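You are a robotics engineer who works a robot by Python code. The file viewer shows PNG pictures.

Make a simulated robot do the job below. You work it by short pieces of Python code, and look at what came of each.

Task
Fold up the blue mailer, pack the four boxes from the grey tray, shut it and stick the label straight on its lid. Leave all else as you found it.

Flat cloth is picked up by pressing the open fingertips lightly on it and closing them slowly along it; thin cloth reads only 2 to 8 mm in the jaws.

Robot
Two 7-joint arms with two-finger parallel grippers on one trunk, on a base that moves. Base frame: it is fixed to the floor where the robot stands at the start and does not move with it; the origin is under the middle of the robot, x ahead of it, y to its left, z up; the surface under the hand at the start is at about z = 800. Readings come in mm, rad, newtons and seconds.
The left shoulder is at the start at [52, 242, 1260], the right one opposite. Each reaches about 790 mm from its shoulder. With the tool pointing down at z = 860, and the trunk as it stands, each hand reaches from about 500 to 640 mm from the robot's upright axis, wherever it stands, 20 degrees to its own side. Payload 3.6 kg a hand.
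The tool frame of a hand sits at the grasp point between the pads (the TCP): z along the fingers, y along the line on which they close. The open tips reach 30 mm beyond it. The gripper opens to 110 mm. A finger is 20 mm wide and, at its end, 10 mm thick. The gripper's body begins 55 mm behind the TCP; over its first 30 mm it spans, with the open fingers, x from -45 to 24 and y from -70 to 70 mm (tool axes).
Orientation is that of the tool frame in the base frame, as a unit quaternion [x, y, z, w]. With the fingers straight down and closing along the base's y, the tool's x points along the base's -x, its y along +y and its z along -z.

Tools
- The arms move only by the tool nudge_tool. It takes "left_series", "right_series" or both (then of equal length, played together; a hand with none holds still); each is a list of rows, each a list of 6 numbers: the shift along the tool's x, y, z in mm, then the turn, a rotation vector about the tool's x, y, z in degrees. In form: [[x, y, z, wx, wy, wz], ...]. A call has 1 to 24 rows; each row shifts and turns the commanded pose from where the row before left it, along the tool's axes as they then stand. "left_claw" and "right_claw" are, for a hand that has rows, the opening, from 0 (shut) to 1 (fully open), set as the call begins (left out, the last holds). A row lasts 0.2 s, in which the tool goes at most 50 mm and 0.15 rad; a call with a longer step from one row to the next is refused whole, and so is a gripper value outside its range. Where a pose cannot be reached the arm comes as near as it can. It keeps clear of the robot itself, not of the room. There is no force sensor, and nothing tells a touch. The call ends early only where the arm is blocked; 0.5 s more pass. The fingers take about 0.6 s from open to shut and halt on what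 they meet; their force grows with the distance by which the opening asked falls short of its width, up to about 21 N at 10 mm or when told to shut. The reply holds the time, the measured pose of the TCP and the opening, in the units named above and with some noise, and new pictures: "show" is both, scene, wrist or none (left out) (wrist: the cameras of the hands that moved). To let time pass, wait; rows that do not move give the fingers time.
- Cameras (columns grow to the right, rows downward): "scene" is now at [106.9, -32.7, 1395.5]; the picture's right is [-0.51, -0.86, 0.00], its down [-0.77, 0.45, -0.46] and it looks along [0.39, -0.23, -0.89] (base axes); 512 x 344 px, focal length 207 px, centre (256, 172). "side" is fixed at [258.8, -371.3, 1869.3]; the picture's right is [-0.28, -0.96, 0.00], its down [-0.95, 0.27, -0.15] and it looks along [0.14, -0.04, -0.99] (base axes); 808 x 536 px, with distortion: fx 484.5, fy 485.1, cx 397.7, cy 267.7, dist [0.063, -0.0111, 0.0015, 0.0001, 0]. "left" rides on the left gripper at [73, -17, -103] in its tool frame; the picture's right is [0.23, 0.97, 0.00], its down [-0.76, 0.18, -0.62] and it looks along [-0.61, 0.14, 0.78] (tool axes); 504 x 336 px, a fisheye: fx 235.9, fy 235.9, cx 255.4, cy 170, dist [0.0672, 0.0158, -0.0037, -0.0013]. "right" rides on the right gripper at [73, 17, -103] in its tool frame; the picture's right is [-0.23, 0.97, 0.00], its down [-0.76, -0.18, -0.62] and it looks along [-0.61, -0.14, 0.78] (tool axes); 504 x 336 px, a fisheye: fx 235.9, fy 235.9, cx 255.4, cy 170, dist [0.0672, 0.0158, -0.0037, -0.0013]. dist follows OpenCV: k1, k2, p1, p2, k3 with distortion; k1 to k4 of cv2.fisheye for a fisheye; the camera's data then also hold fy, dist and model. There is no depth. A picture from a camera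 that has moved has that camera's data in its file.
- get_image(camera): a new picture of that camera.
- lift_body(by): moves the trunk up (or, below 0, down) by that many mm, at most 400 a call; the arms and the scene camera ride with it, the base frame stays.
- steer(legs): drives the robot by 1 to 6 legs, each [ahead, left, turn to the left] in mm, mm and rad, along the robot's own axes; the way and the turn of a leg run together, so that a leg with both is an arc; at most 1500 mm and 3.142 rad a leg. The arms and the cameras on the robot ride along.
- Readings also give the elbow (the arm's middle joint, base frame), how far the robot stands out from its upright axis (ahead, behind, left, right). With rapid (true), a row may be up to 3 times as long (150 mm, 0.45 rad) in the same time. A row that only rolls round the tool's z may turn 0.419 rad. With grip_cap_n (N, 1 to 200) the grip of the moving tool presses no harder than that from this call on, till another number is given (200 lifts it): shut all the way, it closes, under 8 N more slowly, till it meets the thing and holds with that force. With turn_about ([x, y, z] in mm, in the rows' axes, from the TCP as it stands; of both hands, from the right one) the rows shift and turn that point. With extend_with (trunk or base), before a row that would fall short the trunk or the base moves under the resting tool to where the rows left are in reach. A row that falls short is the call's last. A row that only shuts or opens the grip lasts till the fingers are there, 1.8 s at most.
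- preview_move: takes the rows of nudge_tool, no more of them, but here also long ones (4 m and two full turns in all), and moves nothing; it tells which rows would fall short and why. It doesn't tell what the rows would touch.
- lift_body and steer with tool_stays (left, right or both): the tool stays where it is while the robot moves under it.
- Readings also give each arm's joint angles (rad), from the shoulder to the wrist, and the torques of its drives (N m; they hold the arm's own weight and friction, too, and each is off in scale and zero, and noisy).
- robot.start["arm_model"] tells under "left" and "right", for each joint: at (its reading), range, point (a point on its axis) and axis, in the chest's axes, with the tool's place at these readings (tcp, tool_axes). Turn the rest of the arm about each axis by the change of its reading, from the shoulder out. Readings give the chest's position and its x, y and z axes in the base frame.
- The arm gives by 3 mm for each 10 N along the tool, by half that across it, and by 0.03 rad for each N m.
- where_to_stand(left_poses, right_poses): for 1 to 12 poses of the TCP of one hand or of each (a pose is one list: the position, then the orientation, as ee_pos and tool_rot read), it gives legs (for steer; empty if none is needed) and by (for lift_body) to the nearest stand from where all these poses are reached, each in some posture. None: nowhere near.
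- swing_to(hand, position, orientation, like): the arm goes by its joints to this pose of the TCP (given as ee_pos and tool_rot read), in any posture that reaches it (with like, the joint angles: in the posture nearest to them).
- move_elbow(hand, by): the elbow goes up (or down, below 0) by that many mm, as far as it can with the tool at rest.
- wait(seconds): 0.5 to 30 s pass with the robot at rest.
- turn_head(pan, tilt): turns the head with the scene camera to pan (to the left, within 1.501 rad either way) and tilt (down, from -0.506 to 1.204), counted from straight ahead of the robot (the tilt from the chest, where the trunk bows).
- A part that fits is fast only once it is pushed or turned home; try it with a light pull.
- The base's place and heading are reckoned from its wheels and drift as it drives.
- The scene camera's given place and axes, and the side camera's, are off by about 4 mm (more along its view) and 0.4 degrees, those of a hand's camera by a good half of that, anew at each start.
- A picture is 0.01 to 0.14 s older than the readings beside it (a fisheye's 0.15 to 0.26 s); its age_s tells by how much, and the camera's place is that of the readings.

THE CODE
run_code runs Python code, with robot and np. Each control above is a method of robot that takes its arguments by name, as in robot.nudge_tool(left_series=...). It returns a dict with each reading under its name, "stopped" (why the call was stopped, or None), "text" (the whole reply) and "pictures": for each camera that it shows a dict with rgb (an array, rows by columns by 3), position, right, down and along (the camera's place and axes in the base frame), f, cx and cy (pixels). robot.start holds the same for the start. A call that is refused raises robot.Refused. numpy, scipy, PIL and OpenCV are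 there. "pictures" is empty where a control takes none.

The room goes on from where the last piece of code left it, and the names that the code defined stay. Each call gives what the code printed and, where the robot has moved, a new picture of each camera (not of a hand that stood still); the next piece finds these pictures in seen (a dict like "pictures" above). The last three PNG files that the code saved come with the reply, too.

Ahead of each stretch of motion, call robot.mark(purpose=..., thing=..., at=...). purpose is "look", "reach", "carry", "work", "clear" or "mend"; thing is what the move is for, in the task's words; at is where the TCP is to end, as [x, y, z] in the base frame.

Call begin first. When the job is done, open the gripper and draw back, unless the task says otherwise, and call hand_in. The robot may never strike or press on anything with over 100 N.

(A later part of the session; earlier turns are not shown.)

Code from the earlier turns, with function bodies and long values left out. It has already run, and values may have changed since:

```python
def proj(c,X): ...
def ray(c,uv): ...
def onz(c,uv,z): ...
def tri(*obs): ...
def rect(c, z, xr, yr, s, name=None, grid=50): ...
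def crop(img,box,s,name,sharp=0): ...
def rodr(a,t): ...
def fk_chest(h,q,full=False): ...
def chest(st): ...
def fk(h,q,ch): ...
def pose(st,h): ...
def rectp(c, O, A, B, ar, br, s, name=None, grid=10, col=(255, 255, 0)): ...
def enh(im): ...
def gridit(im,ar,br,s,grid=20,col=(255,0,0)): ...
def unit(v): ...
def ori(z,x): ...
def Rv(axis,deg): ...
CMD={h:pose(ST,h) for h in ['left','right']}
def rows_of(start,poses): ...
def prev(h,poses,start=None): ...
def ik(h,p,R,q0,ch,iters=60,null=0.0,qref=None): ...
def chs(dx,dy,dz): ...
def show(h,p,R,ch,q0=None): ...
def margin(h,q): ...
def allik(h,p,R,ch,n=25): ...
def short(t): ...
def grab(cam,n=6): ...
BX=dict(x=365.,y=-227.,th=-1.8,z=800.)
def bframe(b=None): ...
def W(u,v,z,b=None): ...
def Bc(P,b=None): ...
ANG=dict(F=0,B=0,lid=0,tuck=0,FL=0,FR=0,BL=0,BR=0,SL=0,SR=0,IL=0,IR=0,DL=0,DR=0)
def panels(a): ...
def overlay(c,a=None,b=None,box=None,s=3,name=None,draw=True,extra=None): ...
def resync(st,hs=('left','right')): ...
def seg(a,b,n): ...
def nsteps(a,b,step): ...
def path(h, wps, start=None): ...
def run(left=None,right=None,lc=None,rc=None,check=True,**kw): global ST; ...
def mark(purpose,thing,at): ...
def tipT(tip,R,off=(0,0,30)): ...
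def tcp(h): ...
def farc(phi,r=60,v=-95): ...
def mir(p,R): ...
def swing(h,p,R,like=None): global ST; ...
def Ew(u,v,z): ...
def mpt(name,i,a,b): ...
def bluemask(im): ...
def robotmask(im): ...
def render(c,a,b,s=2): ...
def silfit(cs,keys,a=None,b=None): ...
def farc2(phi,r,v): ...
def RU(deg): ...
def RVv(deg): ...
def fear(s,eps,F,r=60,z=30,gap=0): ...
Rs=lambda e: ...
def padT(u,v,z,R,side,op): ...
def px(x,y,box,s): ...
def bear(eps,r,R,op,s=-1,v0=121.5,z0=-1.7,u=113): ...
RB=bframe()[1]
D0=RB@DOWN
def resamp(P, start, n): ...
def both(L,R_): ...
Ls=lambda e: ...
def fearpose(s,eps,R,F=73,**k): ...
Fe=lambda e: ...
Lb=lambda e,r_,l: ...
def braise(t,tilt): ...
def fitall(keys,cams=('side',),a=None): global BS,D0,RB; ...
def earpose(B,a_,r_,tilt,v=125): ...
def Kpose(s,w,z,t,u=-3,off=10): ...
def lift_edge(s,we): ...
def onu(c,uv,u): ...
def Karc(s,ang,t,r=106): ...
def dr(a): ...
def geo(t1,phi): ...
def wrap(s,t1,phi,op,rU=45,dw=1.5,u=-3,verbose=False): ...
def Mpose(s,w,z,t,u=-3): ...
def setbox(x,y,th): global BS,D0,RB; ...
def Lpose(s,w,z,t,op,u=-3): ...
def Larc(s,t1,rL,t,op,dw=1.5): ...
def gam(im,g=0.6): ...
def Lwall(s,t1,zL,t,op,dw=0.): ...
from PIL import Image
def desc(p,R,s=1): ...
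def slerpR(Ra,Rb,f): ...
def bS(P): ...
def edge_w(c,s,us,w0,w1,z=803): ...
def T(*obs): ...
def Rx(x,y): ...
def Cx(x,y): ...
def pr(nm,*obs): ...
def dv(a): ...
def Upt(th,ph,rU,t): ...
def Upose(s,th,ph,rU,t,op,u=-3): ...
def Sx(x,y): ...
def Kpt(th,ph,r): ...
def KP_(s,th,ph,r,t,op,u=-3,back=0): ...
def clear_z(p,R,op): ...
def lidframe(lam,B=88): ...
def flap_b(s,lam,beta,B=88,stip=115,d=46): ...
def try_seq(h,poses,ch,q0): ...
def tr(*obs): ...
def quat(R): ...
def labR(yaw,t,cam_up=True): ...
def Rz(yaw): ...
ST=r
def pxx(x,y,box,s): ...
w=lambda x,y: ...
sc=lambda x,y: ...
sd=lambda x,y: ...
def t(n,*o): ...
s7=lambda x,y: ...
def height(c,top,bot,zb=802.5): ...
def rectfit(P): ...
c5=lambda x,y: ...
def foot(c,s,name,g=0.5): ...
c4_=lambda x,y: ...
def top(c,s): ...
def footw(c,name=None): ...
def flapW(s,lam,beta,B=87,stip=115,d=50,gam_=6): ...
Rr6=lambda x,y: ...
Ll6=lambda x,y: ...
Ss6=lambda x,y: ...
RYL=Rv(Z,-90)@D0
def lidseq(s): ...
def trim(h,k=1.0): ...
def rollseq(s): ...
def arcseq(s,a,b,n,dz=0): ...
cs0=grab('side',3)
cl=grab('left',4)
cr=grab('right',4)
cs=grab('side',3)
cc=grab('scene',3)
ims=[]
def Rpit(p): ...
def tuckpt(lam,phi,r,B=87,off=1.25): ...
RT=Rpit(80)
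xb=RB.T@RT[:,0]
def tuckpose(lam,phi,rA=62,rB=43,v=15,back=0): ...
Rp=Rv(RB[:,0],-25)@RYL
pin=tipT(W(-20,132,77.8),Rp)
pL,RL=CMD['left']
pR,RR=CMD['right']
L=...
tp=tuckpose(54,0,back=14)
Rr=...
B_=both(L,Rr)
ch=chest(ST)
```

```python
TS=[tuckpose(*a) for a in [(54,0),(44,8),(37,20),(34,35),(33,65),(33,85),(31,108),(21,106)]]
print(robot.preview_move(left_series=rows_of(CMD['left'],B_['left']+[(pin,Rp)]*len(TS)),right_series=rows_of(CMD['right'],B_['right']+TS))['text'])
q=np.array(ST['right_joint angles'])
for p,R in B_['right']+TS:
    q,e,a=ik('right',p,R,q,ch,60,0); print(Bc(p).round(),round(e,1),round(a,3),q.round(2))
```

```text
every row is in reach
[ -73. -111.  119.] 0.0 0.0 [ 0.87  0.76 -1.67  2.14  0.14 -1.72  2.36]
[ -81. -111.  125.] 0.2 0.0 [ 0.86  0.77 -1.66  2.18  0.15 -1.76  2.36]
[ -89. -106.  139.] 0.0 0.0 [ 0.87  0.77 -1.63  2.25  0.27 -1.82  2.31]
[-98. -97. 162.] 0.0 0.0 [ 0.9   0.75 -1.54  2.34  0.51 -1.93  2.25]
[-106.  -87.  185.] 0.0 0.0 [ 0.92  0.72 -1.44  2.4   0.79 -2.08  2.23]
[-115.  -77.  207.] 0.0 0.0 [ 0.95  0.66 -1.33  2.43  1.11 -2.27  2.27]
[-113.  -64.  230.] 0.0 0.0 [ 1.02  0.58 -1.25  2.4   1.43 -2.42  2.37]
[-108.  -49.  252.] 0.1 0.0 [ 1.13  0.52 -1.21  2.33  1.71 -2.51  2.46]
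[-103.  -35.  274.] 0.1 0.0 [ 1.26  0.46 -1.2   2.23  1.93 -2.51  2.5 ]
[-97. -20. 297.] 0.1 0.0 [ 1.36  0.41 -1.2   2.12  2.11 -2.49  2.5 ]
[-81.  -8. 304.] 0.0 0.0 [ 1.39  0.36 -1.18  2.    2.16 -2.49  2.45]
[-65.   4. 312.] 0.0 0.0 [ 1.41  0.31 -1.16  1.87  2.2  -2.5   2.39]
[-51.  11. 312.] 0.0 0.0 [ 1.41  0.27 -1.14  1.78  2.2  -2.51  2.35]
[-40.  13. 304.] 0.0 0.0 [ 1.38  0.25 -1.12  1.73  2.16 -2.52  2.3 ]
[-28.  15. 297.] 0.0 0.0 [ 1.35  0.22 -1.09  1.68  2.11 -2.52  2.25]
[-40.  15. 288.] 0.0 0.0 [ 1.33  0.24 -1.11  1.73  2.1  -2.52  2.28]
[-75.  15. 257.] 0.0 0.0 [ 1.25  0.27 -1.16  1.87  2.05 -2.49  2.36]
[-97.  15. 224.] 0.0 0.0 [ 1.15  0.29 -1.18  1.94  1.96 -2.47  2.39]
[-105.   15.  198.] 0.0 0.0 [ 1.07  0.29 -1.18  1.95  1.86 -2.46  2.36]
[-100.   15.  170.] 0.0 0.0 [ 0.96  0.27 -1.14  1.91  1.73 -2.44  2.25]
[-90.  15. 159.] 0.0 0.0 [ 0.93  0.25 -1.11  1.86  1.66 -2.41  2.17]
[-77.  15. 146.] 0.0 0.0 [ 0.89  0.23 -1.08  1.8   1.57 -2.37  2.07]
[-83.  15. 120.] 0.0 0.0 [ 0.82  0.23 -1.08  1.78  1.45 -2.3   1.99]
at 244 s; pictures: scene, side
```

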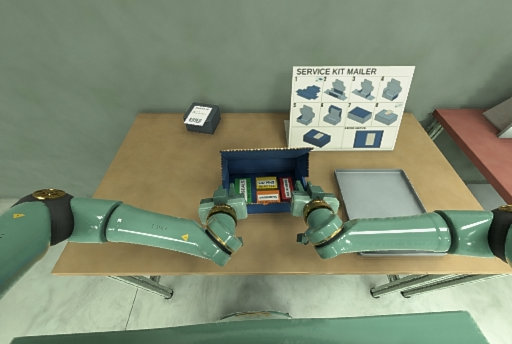

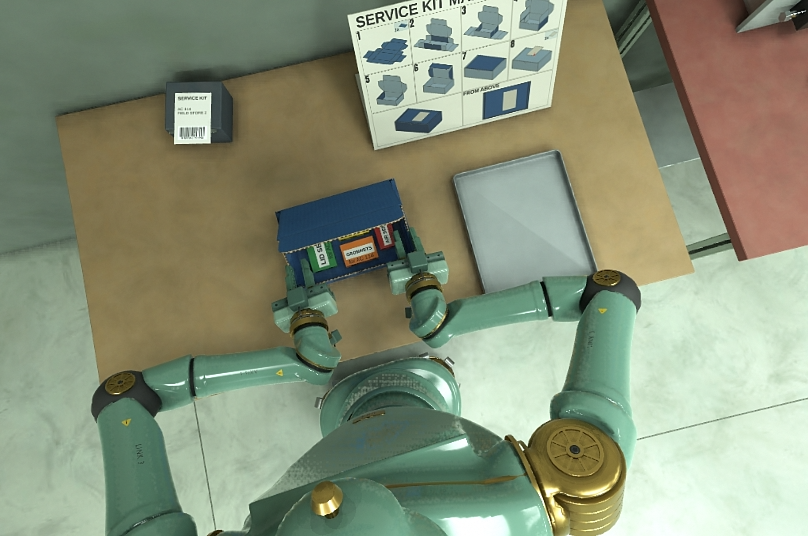

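```python
mark('reach','tuck flap of the blue mailer (left hand steadies the mailer)',tp[0])
r=run(left=B_['left'],right=B_['right'],lc=0,rc=0)
cs=grab('side',3); cl=grab('left',3); cr=grab('right',3)
ANG.update(lid=180-87-54)
overlay(cs,box=(250,160,430,310),s=6,name='a.png'); overlay(cl,s=2.5,name='b.png'); overlay(cr,s=2.5,name='c.png')
```

```text
left box [-21.  158.1 121. ] err [-1.   1.4  0. ] [0.  0.4 0. ] w 0.0 q [ 1.72  0.52 -2.2   1.56  2.22 -0.73 -0.65]
right box [-27.7  15.1 292.8] err [ 0.6  0.1 -3.7] [-0.1  0.1 -0.1] w 0.0 q [ 1.38  0.24 -1.15  1.67  2.07 -2.43  2.2 ]
at 248 s; pictures: scene, right, left, side, a.png, b.png, c.png
```

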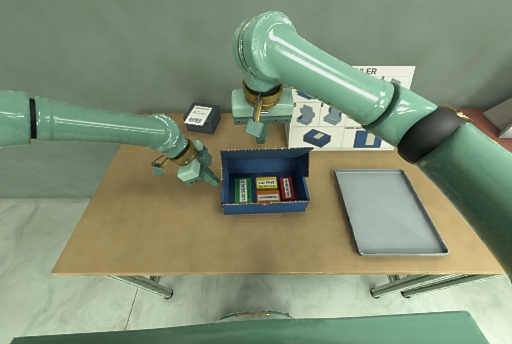

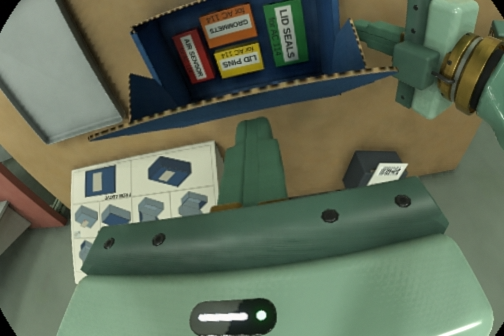

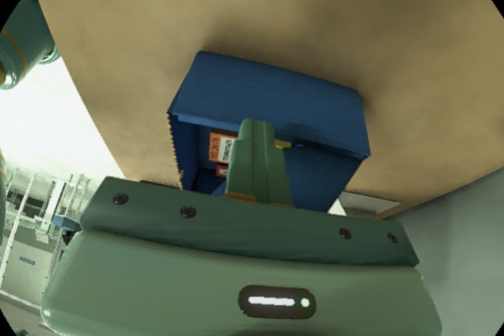

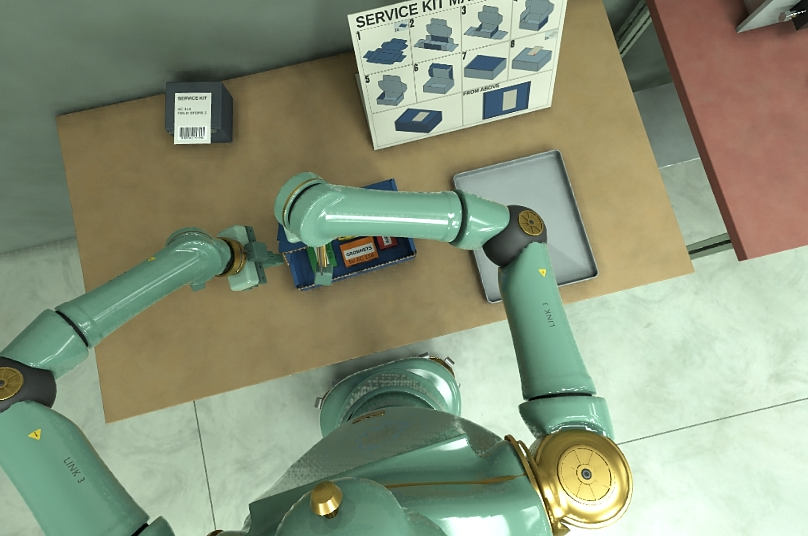

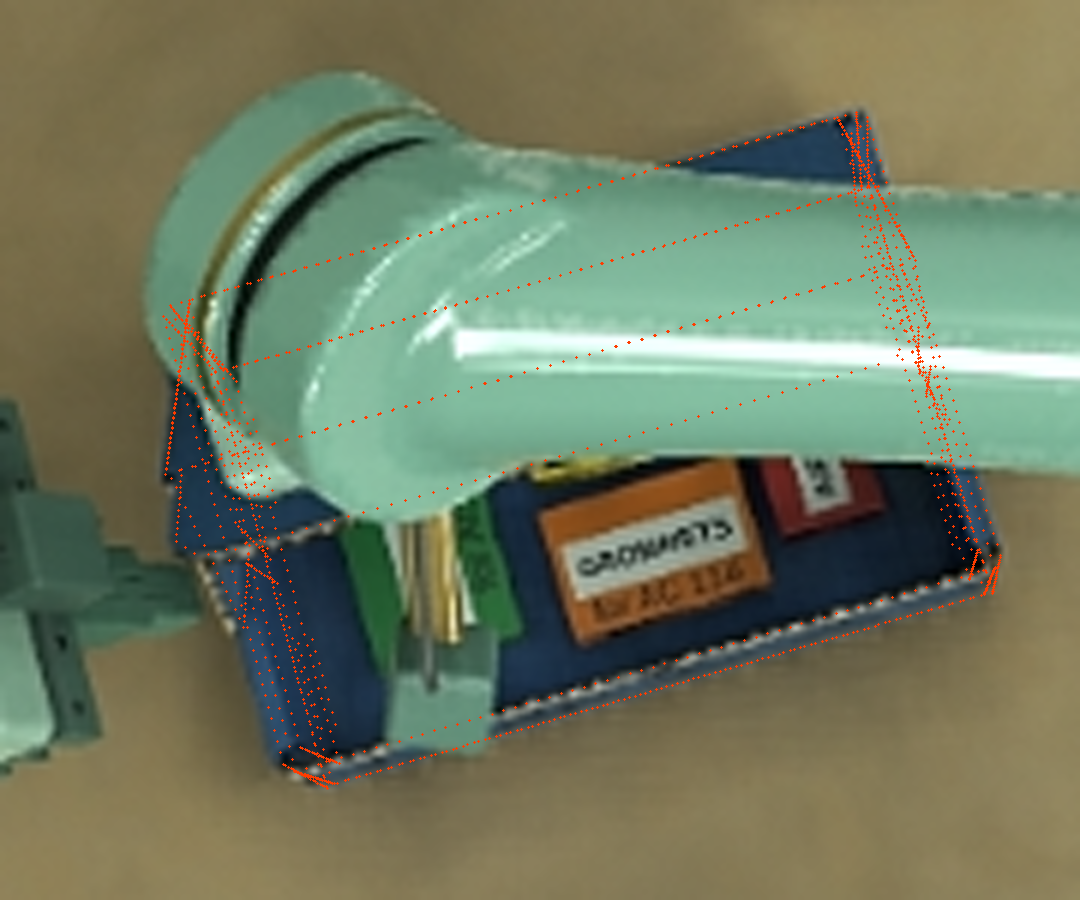

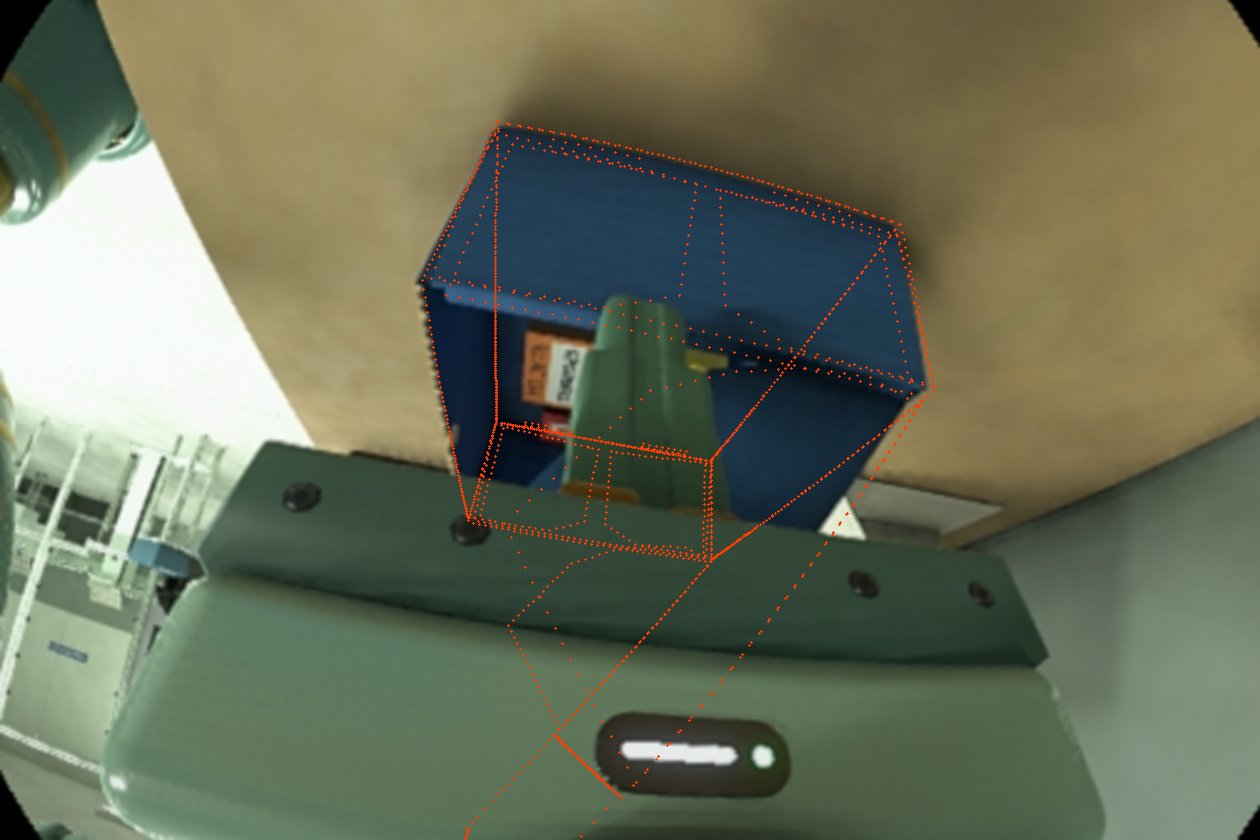

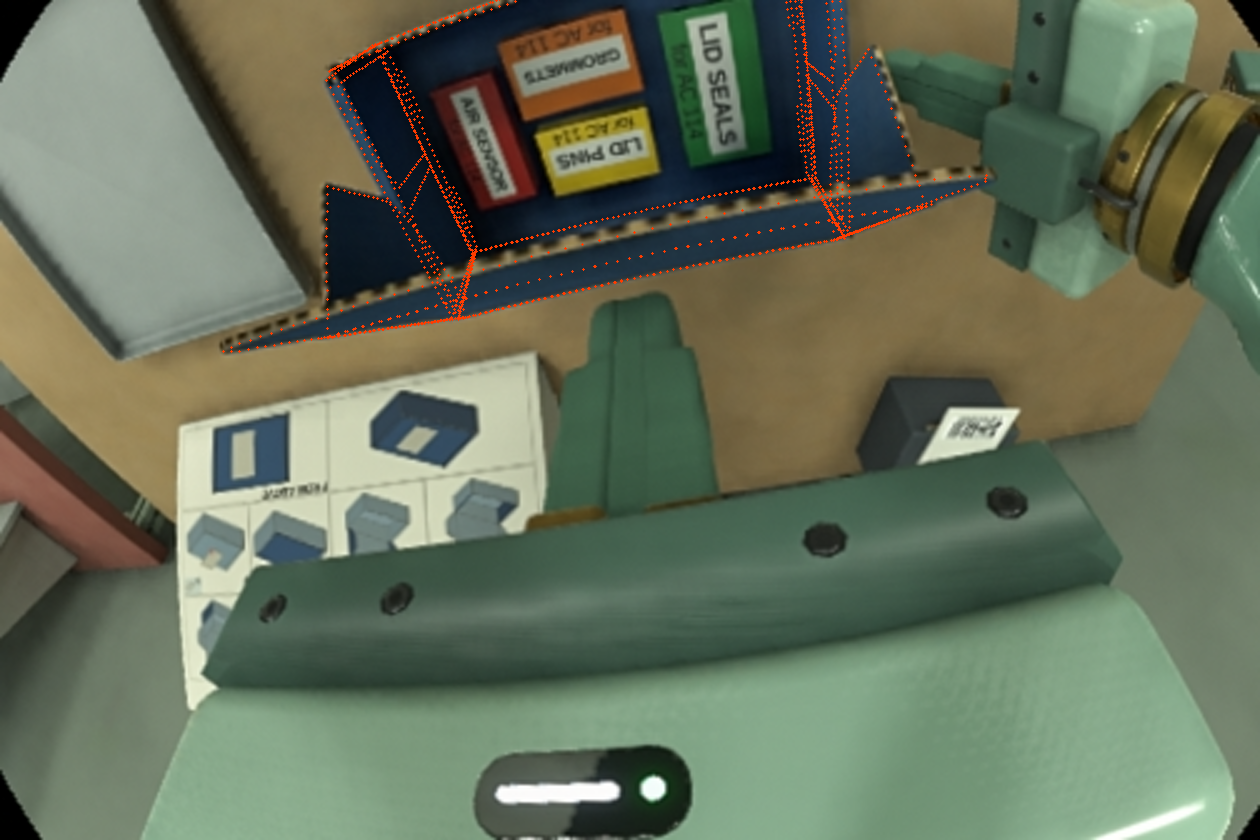

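```python
CMD['right']=(CMD['right'][0]+[0.4,0,-3.0],CMD['right'][1])
pin=tipT(W(-20,130.8,77.8),Rp)
L=path('left',[(pin+[0,0,5],Rp,10),(pin-[0,0,5.5],Rp,5)])
Rr=path('right',[(*tuckpose(54,0),8),(*tuckpose(49,3),16),(*tuckpose(44,8),16),(*tuckpose(40,14),16),(*tuckpose(37,21),14),(*tuckpose(35,30),12),(*tuckpose(34,42),10)])
mark('work','tuck flap of the blue mailer: fold it',Rr[-1][0])
r=run(left=L,right=Rr)
cs=grab('side',3); cl=grab('left',3); cr=grab('right',3); cc=grab('scene',3)
ANG.update(lid=180-87-34,tuck=42)
overlay(cc,box=(200,130,330,225),s=8,name='a.png'); overlay(cl,s=2.5,name='b.png'); overlay(cr,s=2.5,name='c.png')
```

```text
left box [-20.6 145.4 104.9] err [-0.6  1.9  5.4] [-0.3  0.1  0. ] w 0.0 q [ 1.66  0.48 -2.19  1.52  2.2  -0.7  -0.66]
right box [-103.8   14.5  191.4] err [ 0.5 -0.5  1.2] [-0.1  0.  -0.1] w 0.0 q [ 1.11  0.3  -1.25  1.94  1.8  -2.34  2.29]
at 251 s; pictures: scene, right, left, side, a.png, b.png, c.png
```

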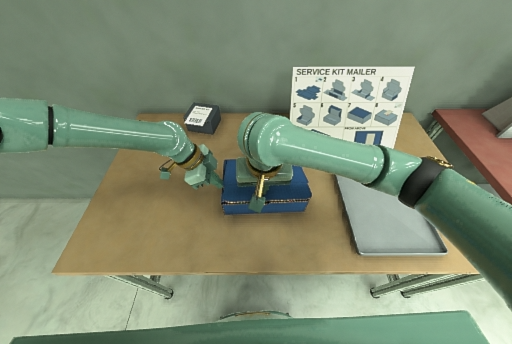

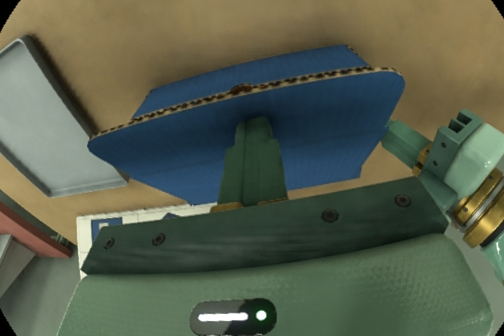

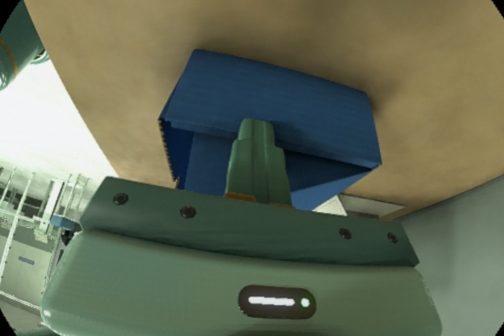

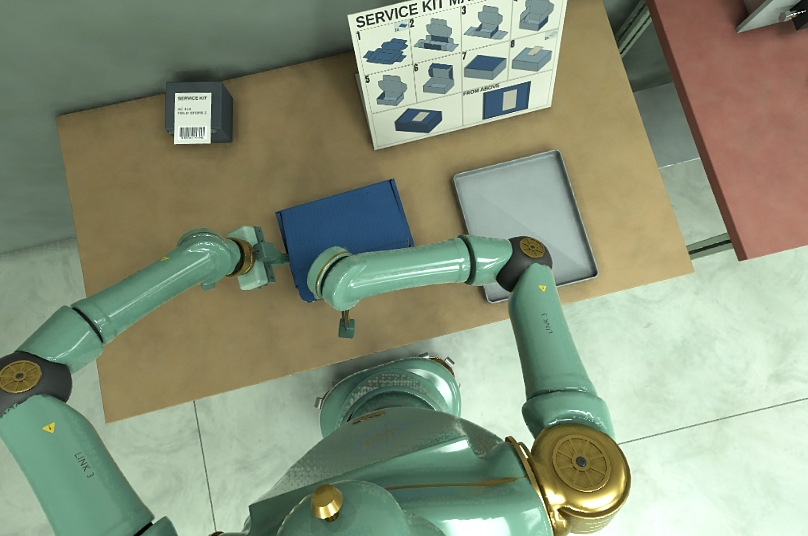

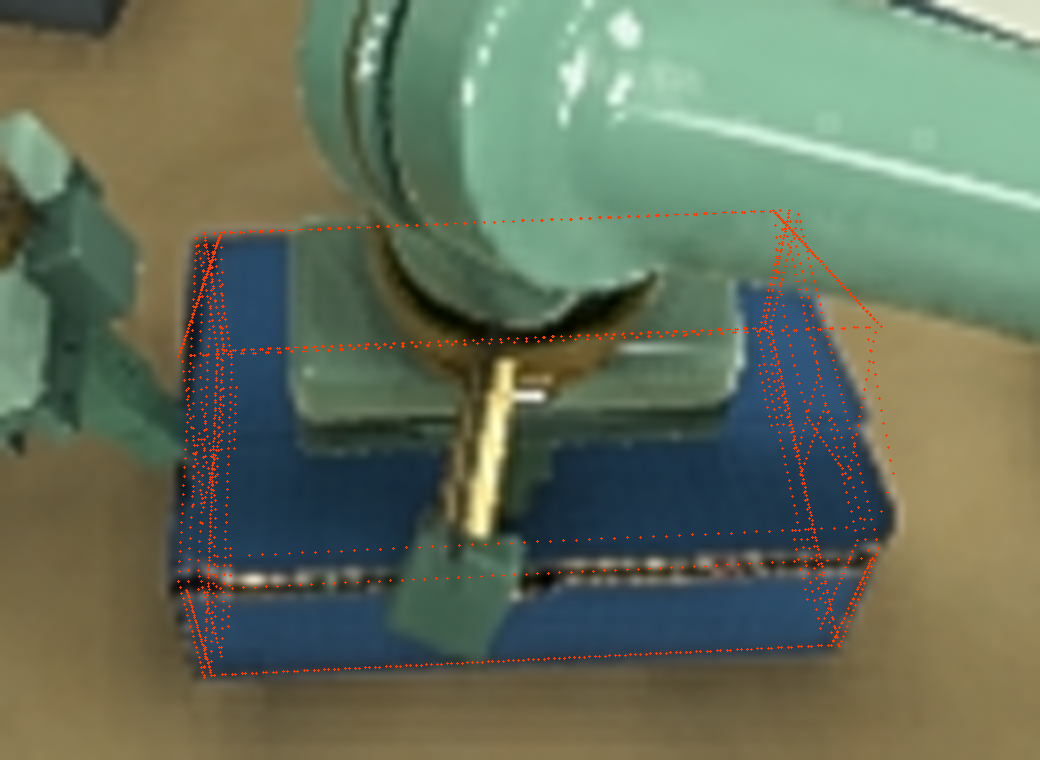

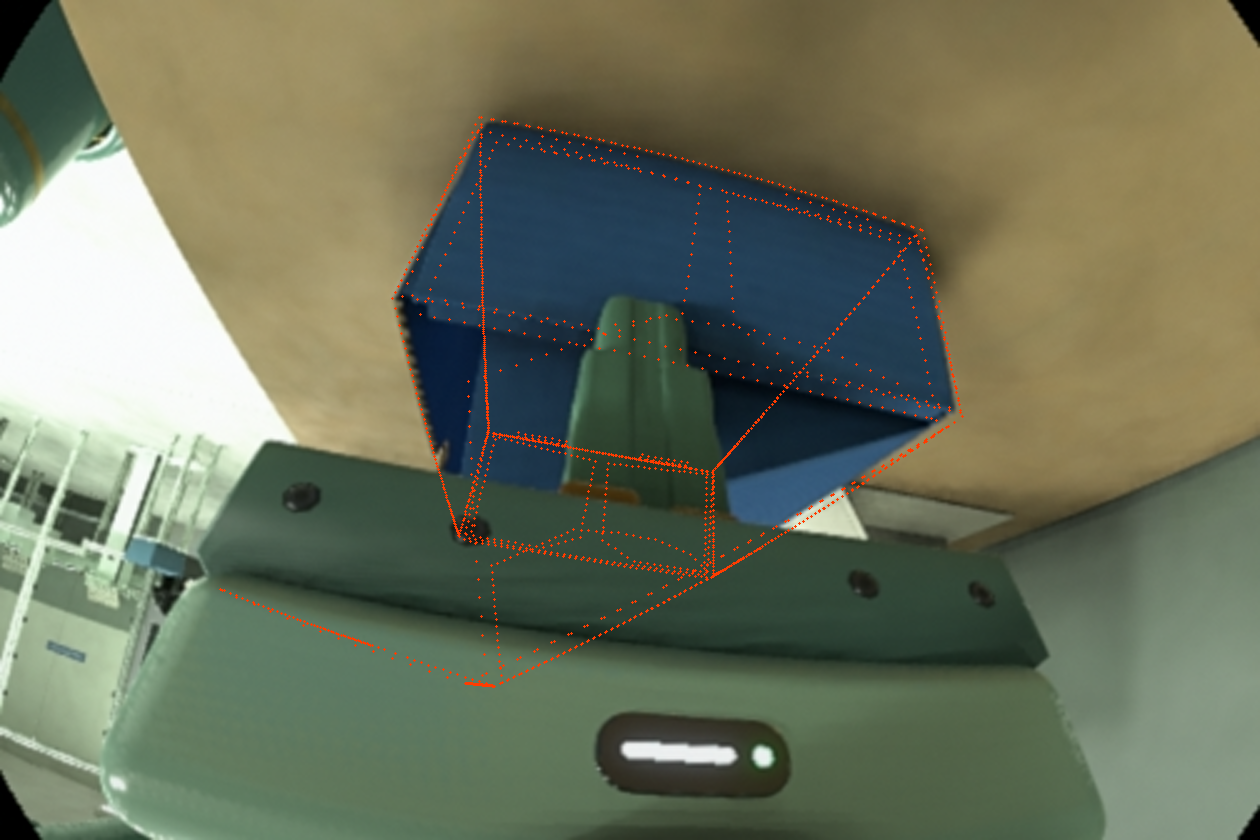

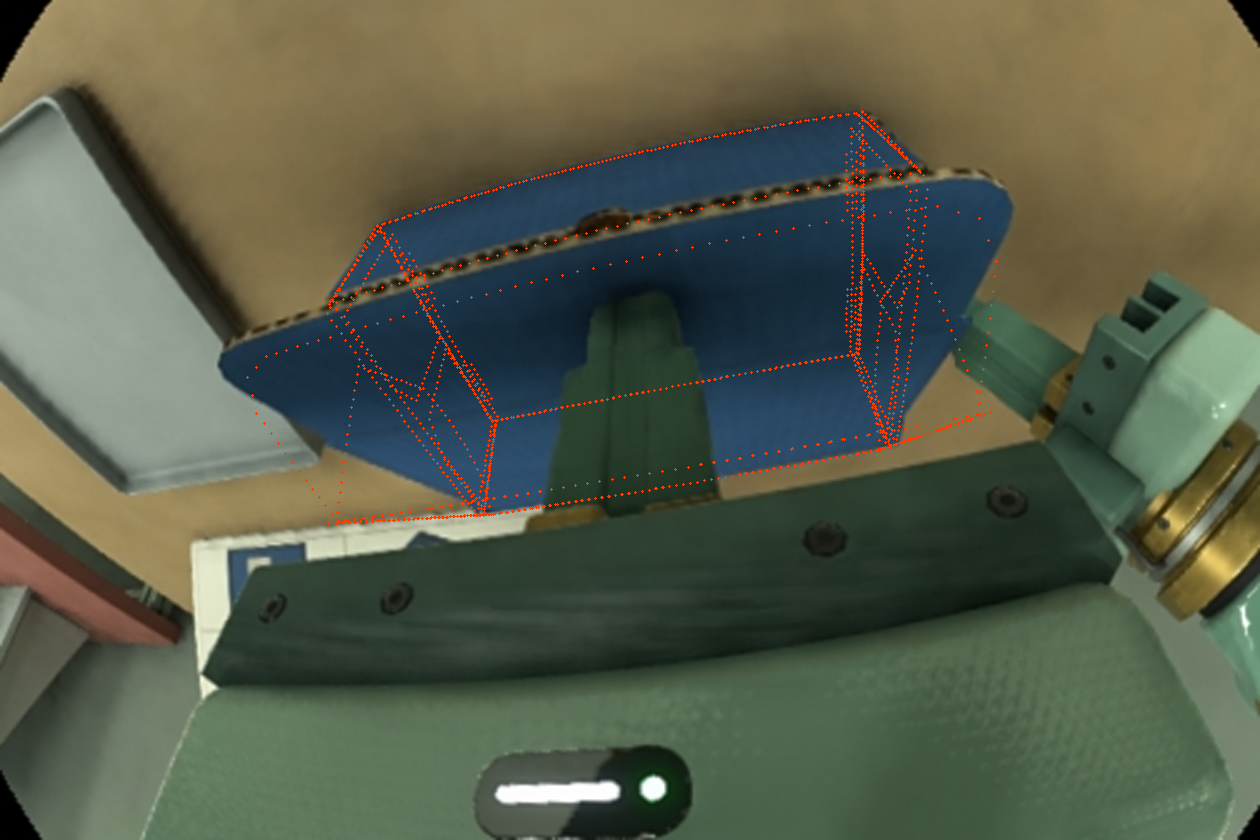

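```python
from scipy.optimize import least_squares
def lidfit(obs,x0,B=87):
    # obs: (cam,uv,kind) kind: 'tip' line, 'crease' line, 'sideL','sideR' lid edge lines
    def res(x):
        out=[]
        for c,uv,k in obs:
            if k=='tip': P=tuckpt(x[0],x[1],72,B,0); A,Bb=P+[0,-50,0],P+[0,50,0]
            elif k=='crease': P=tuckpt(x[0],x[1],0,B,0); A,Bb=P+[0,-50,0],P+[0,50,0]
            else:
                s=1 if k=='sideL' else -1; Hh,l,f=lidframe(x[0],B); A=Hh+[0,s*119,0]; Bb=A+100*l
            A,Bb=W(*A),W(*Bb); d=ray(c,uv); n=np.cross(d,Bb-A); n/=np.linalg.norm(n); out.append((A-c['position'])@n)
        return out
    s=least_squares(res,x0); return s.x.round(1),np.round(s.fun,1)
u25=lambda x,y:pxx(x,y,(0,0),2.5)
obs=[(cr,u25(450,268),'tip'),(cr,u25(800,190),'tip'),(cc,pxx(400,578,(200,130),8),'tip'),(cc,pxx(750,567,(200,130),8),'tip'),(cl,u25(760,474),'sideL'),(cr,u25(322,443),'crease')]
print(lidfit(obs,[27,10]))
pm,Rm=pose(ST,'right'); print(Bc(pm+30*Rm[:,2]).round(1))
Ec=np.array([-85.5,79.0])
def phiE(lam,E=Ec):
    C=tuckpt(lam,0,0,87,0)[[0,2]]; d=E-C; rr=np.linalg.norm(d); psi=np.degrees(np.arctan2(d[1],-d[0]))+np.degrees(np.arcsin(1.25/rr))
    return lam-psi,rr
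for lam in [0.5,1,2,3,5,7,9,12,15,20,25]: print(lam,np.round(phiE(lam),1))
```

```text
(array([22.7,  5.9]), array([-0.8, -0.8,  0. ,  1.6,  0.2,  0.1]))
[-98.6  14.5 161.9]
0.5 [-7.9 11.4]
1 [-0.4 11.4]
2 [14.2 12. ]
3 [27.1 13.3]
5 [46.1 17. ]
7 [58.3 21.6]
9 [66.4 26.7]
12 [74.6 34.7]
15 [80.3 42.9]
20 [87.1 56.8]
25 [92.1 70.7]
at 251 s; pictures: none, as the robot has not moved
```

```python
tk=lambda lam,phi,rA=65,rB=46: tuckpose(lam,phi,rA,rB,v=15)
seq=[tk(18,6,56),tk(13,6,60),tk(8,6,63),tk(4,6,65),tk(1.7,9),tk(2.3,18),tk(3,27),tk(4,38),tk(5.2,47),tk(7,57),tk(9.5,66)]
print([Bc(p+30*R[:,2])[[0,2]].round().tolist() for p,R in seq])
mark('work','tuck flap of the blue mailer: crease it over the front wall',seq[-1][0])
r=run(right=path('right',[(p,R,22) for p,R in seq]))
cs=grab('side',3); cl=grab('left',3); cr=grab('right',3); cc=grab('scene',3)
ANG.update(lid=180-87-9.5,tuck=66)
overlay(cc,box=(200,140,330,235),s=8,name='a.png'); overlay(cl,s=2.5,name='b.png'); overlay(cr,s=2.5,name='c.png')
```

```text
[[-112.0, 141.0], [-120.0, 123.0], [-126.0, 104.0], [-129.0, 89.0], [-129.0, 77.0], [-128.0, 71.0], [-126.0, 66.0], [-122.0, 62.0], [-118.0, 60.0], [-113.0, 61.0], [-108.0, 64.0]]
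right box [-116.2   14.1   93.3] err [-3.3 -0.9 -0.4] [-0.2  0.2 -0.1] w 0.0 q [ 0.86  0.3  -1.26  1.84  1.41 -2.14  2.05]
at 254 s; pictures: scene, right, side, a.png, b.png, c.png
```

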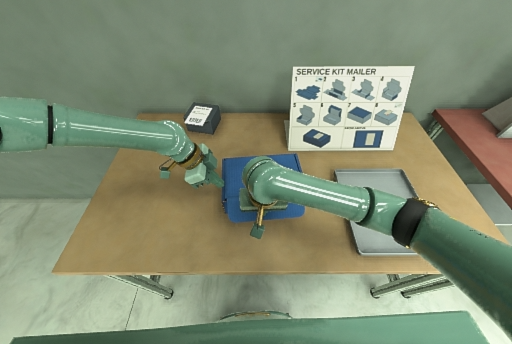

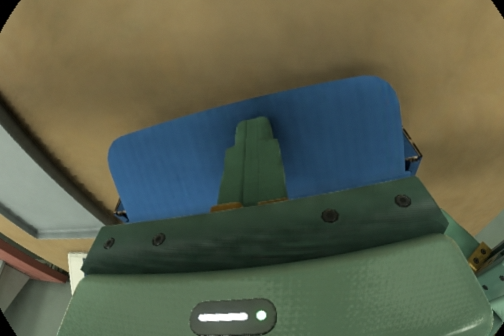

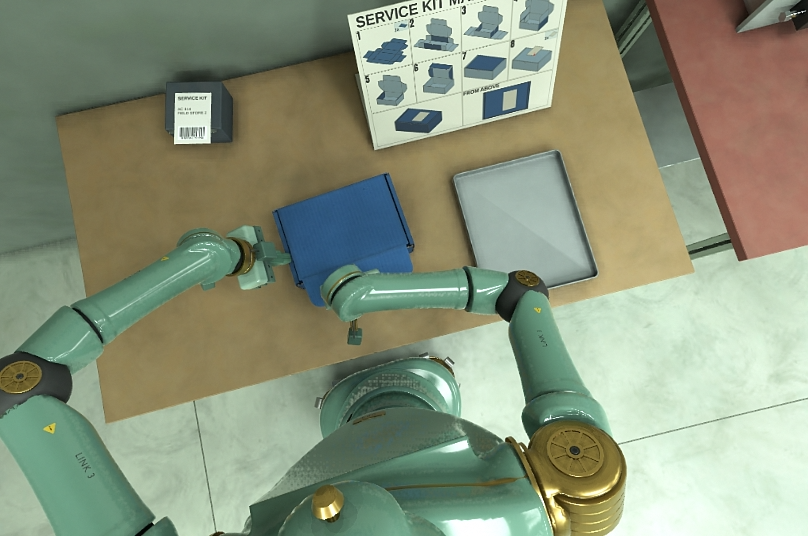

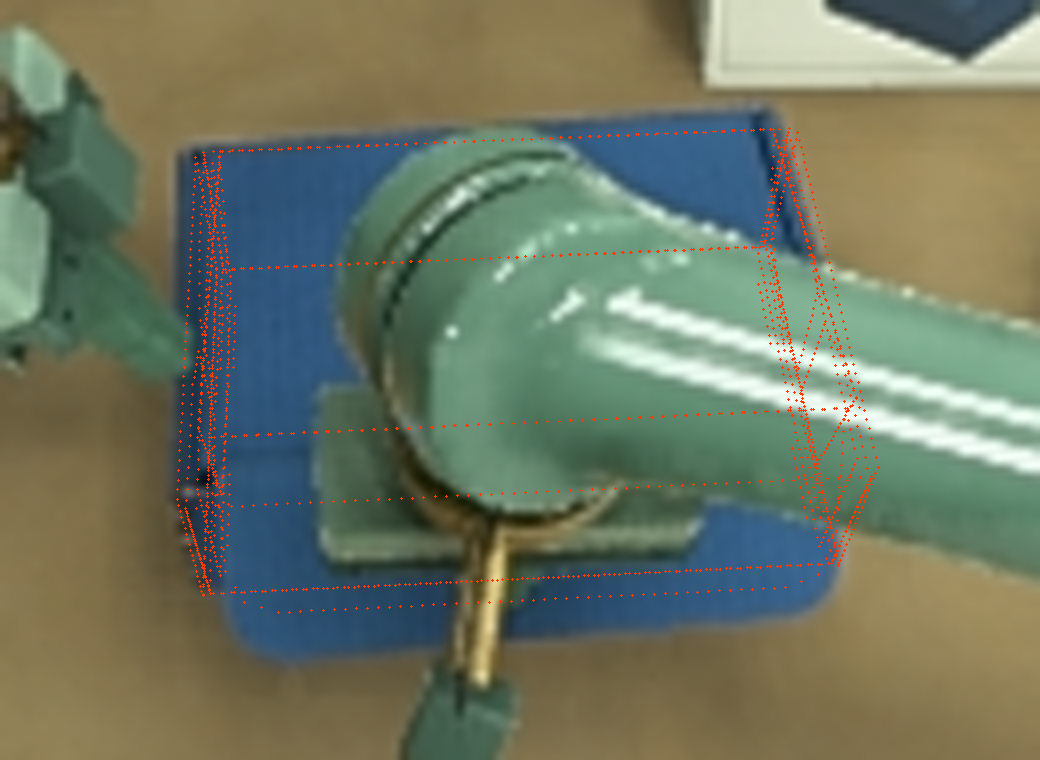

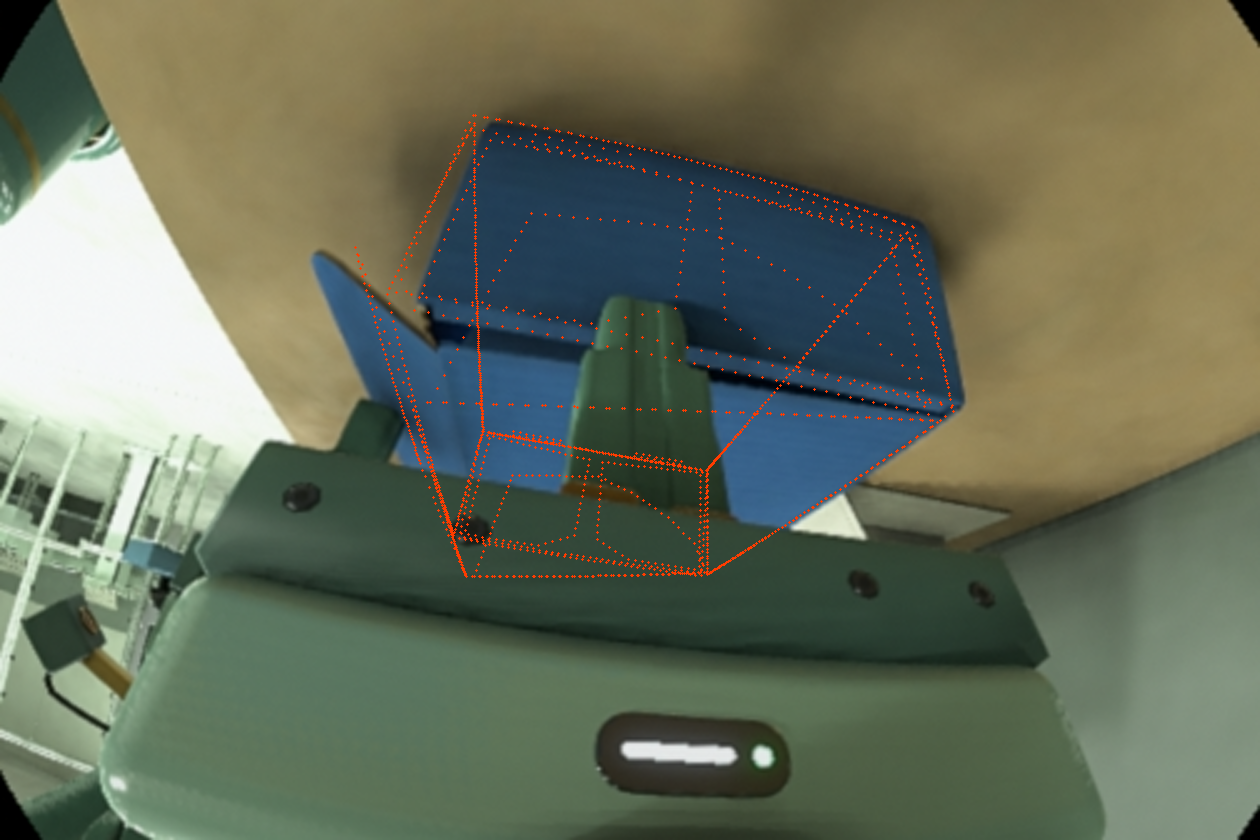

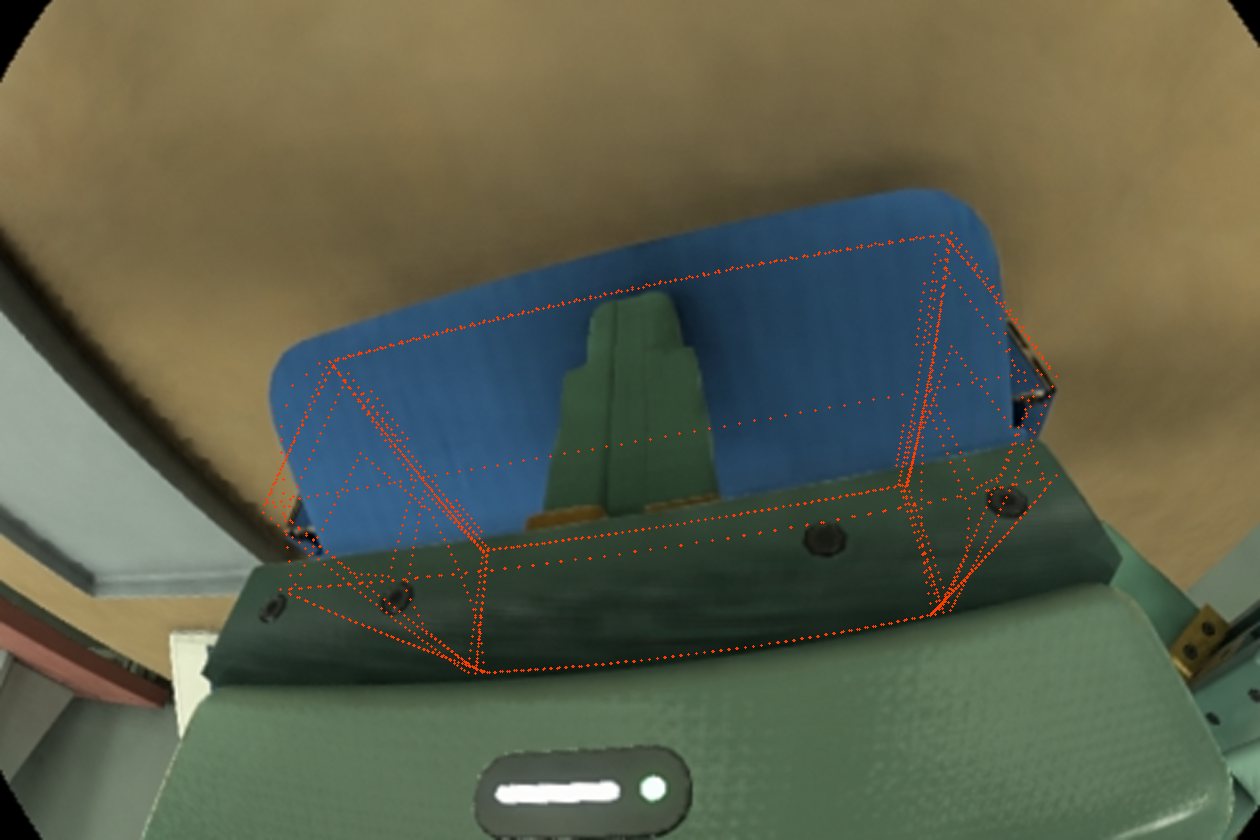

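```python
crop(cs['rgb'],(260,160,430,315),7,'a.png',0.4)
crop(gam(cl['rgb'],0.7),(110,30,400,200),4,'b.png',0.4)
crop(gam(cr['rgb'],0.7),(90,60,440,240),3.6,'c.png',0.4)
print(pose(ST,'left')[0]-CMD['left'][0])
```

```text
[-1.14902567  1.82813819  5.81076639]
at 254 s; pictures: a.png, b.png, c.png
```

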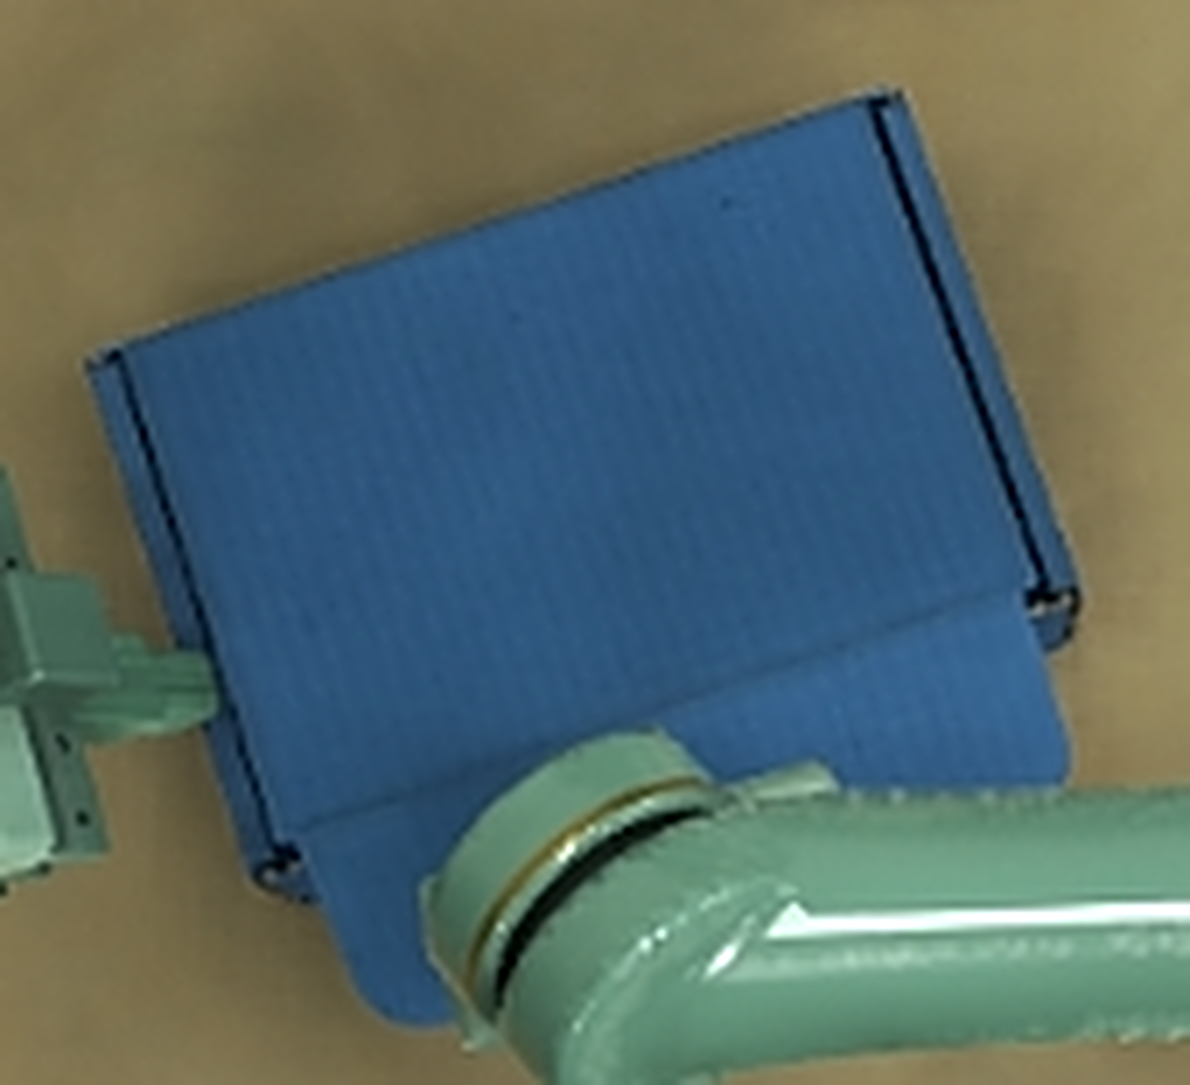

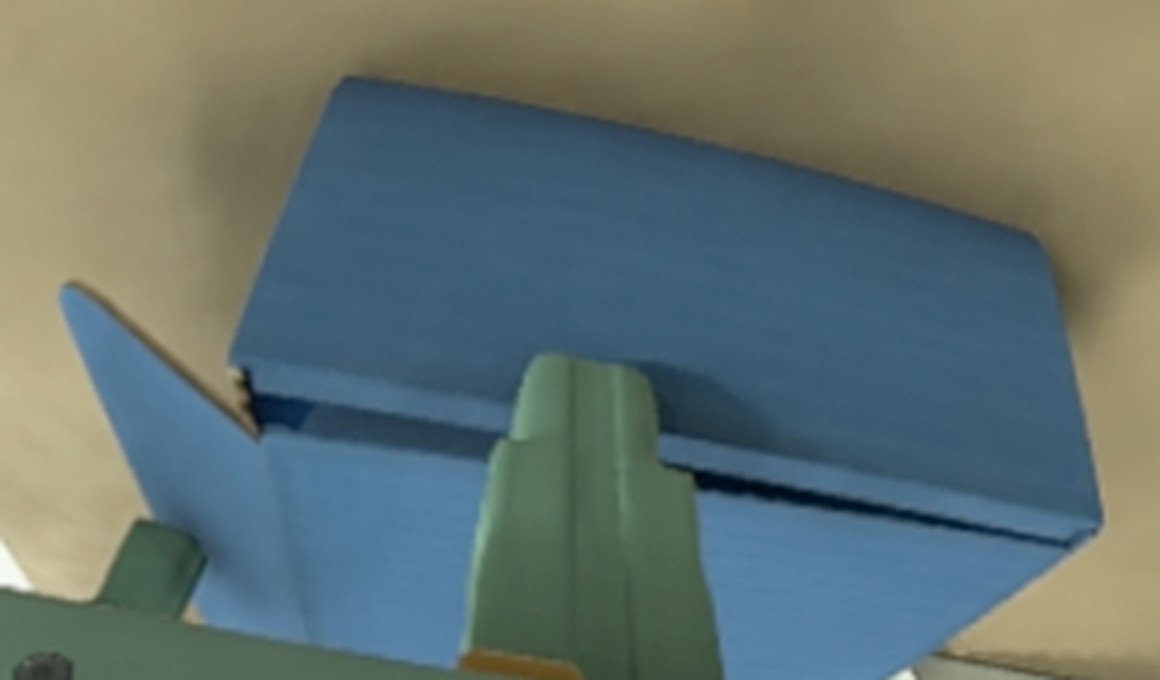

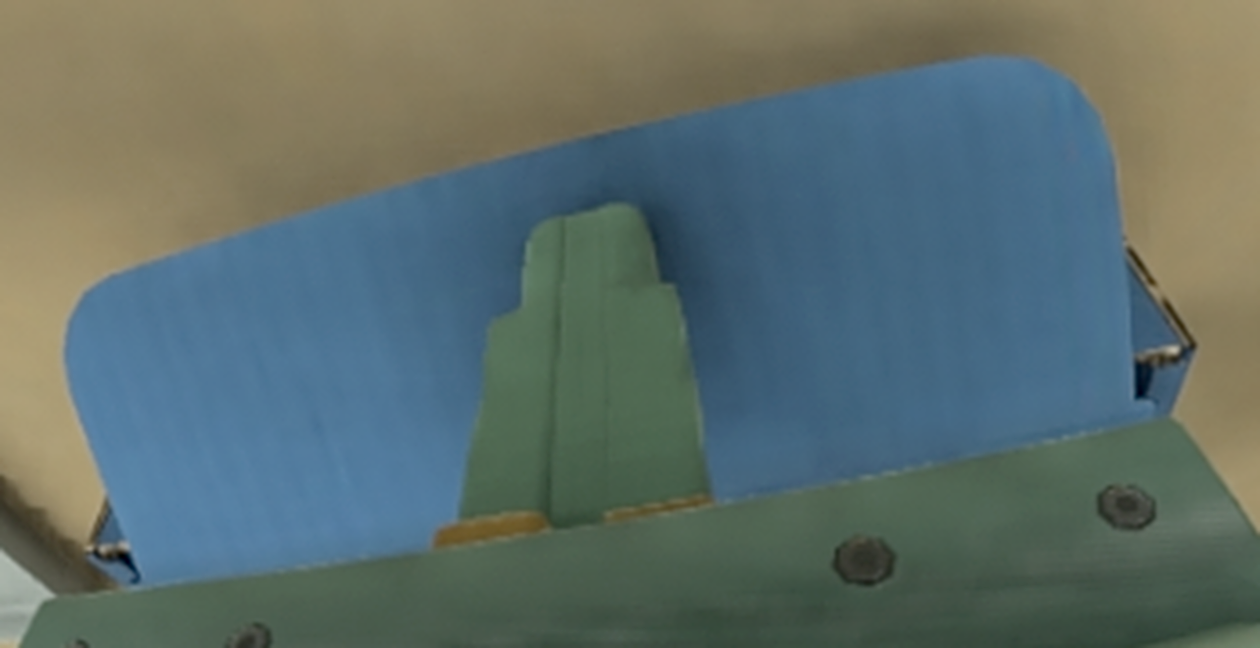

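```python
def sidepose(c,pts,org,s):
    P=np.array([onz(c,pxx(*p,org,s),879) for p in pts]) # BL,BR,FR,FL
    cen=P.mean(0); e=(P[0]-P[1])+(P[3]-P[2]); d=(P[0]-P[3])+(P[1]-P[2])
    return cen.round(1),round(np.degrees(np.arctan2(-e[0],e[1])),2),round(np.degrees(np.arctan2(d[1],d[0])),2),round(np.linalg.norm(d)/2,1),round(np.linalg.norm(e)/2,1)
print(sidepose(cs,[(86,364),(903,93),(1080,592),(256,880)],(260,160),7))
print(sidepose(cs,[(341,590),(1052,393),(1178,838),(453,1040)],(220,115),6),BX)
S7=lambda x,y:(cs,pxx(x,y,(260,160),7)); L4=lambda x,y:(cl,pxx(x,y,(110,30),4)); R36=lambda x,y:(cr,pxx(x,y,(90,60),3.6))
pr('crease L',S7(278,843),L4(262,436)); pr('crease L',S7(278,843),R36(1152,402)); pr('crease L',L4(262,436),R36(1152,402))
pr('wall top L',L4(232,366),R36(1190,348)); pr('wall top R',S7(1075,606),R36(88,552))
pr('tip L',L4(66,290),R36(1040,62))
pm,Rm=pose(ST,'right'); print('finger back corner',Bc(pm+Rm@[-10,0,30]).round(1))
```

```text
(array([ 516.2, -326.7,  879. ]), np.float64(3.22), np.float64(3.17), np.float64(164.0), np.float64(257.6))
(array([ 503.5, -329.6,  879. ]), np.float64(-0.19), np.float64(-0.73), np.float64(164.7), np.float64(258.0)) {'x': 505.8, 'y': -331.0, 'th': 0.3, 'z': 801.0}
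crease L [-70.1 117.8  85.9] [1.1 1.1]
crease L [-70.8 117.6  85.6] [0.6 0.6]
crease L [-69.5 117.2  85.5] [0.5 0.5]
wall top L [-75.9 127.1  79.1] [0.9 0.9]
wall top R [ -69.3 -125.9   79.6] [1. 1.]
tip L [-125.7   99.5   47.7] [1.4 1.4]
finger back corner [-101.3   14.    65.4]
at 254 s; pictures: none, as the robot has not moved
```

```python
setbox(517.0,-328.3,2.8)
RT=Rpit(80); xb=RB.T@RT[:,0]
BB=88.5
def tk2(lam,phi,r,dz=0,v=12):
    tip=tuckpt(lam,phi,r,BB)+9.5*xb; tip[1]=v; tip[2]+=dz
    return tipT(W(*tip),RT),RT
print('cmd now',Bc(CMD['right'][0]+CMD['right'][1]@[-10,0,30]).round(1),'meas',Bc(pm+Rm@[-10,0,30]).round(1))
seq=[tk2(3.2,41,43),tk2(4,50,44),tk2(5,59,44),tk2(6.5,67,44),tk2(8.5,74,44)]
print([Bc(p+R@[-10,0,30])[[0,2]].round(1).tolist() for p,R in seq])
L=[(CMD['left'][0]-[0,0,3],CMD['left'][1]),(CMD['left'][0]-[0,0,6],CMD['left'][1])]
r=run(left=L,right=path('right',[(p,R,8) for p,R in seq]))
cs=grab('side',3); cl=grab('left',3); cr=grab('right',3)
ANG.update(B=BB,F=90,lid=180-BB-8.5,tuck=74)
overlay(cs,box=(260,160,430,315),s=6,name='a.png'); overlay(cl,s=2.5,name='b.png'); overlay(cr,s=2.5,name='c.png')
```

```text
cmd now [-108.5   17.1   65.9] meas [-111.9   16.2   65.4]
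[[-110.2, 60.9], [-106.8, 57.7], [-102.0, 56.4], [-97.4, 57.7], [-93.3, 61.4]]
left box [-23.1 143.4 105.4] err [ 1.9  1.4 11.9] [-0.7 -0.5  0.5] w 0.0 q [ 1.66  0.48 -2.19  1.51  2.19 -0.7  -0.66]
right box [-112.3   10.6   88.9] err [-3.9 -1.6 -0.3] [-0.4  0.1  0. ] w 0.0 q [ 0.87  0.3  -1.24  1.78  1.38 -2.08  1.92]
at 256 s; pictures: scene, right, side, a.png, b.png, c.png
```

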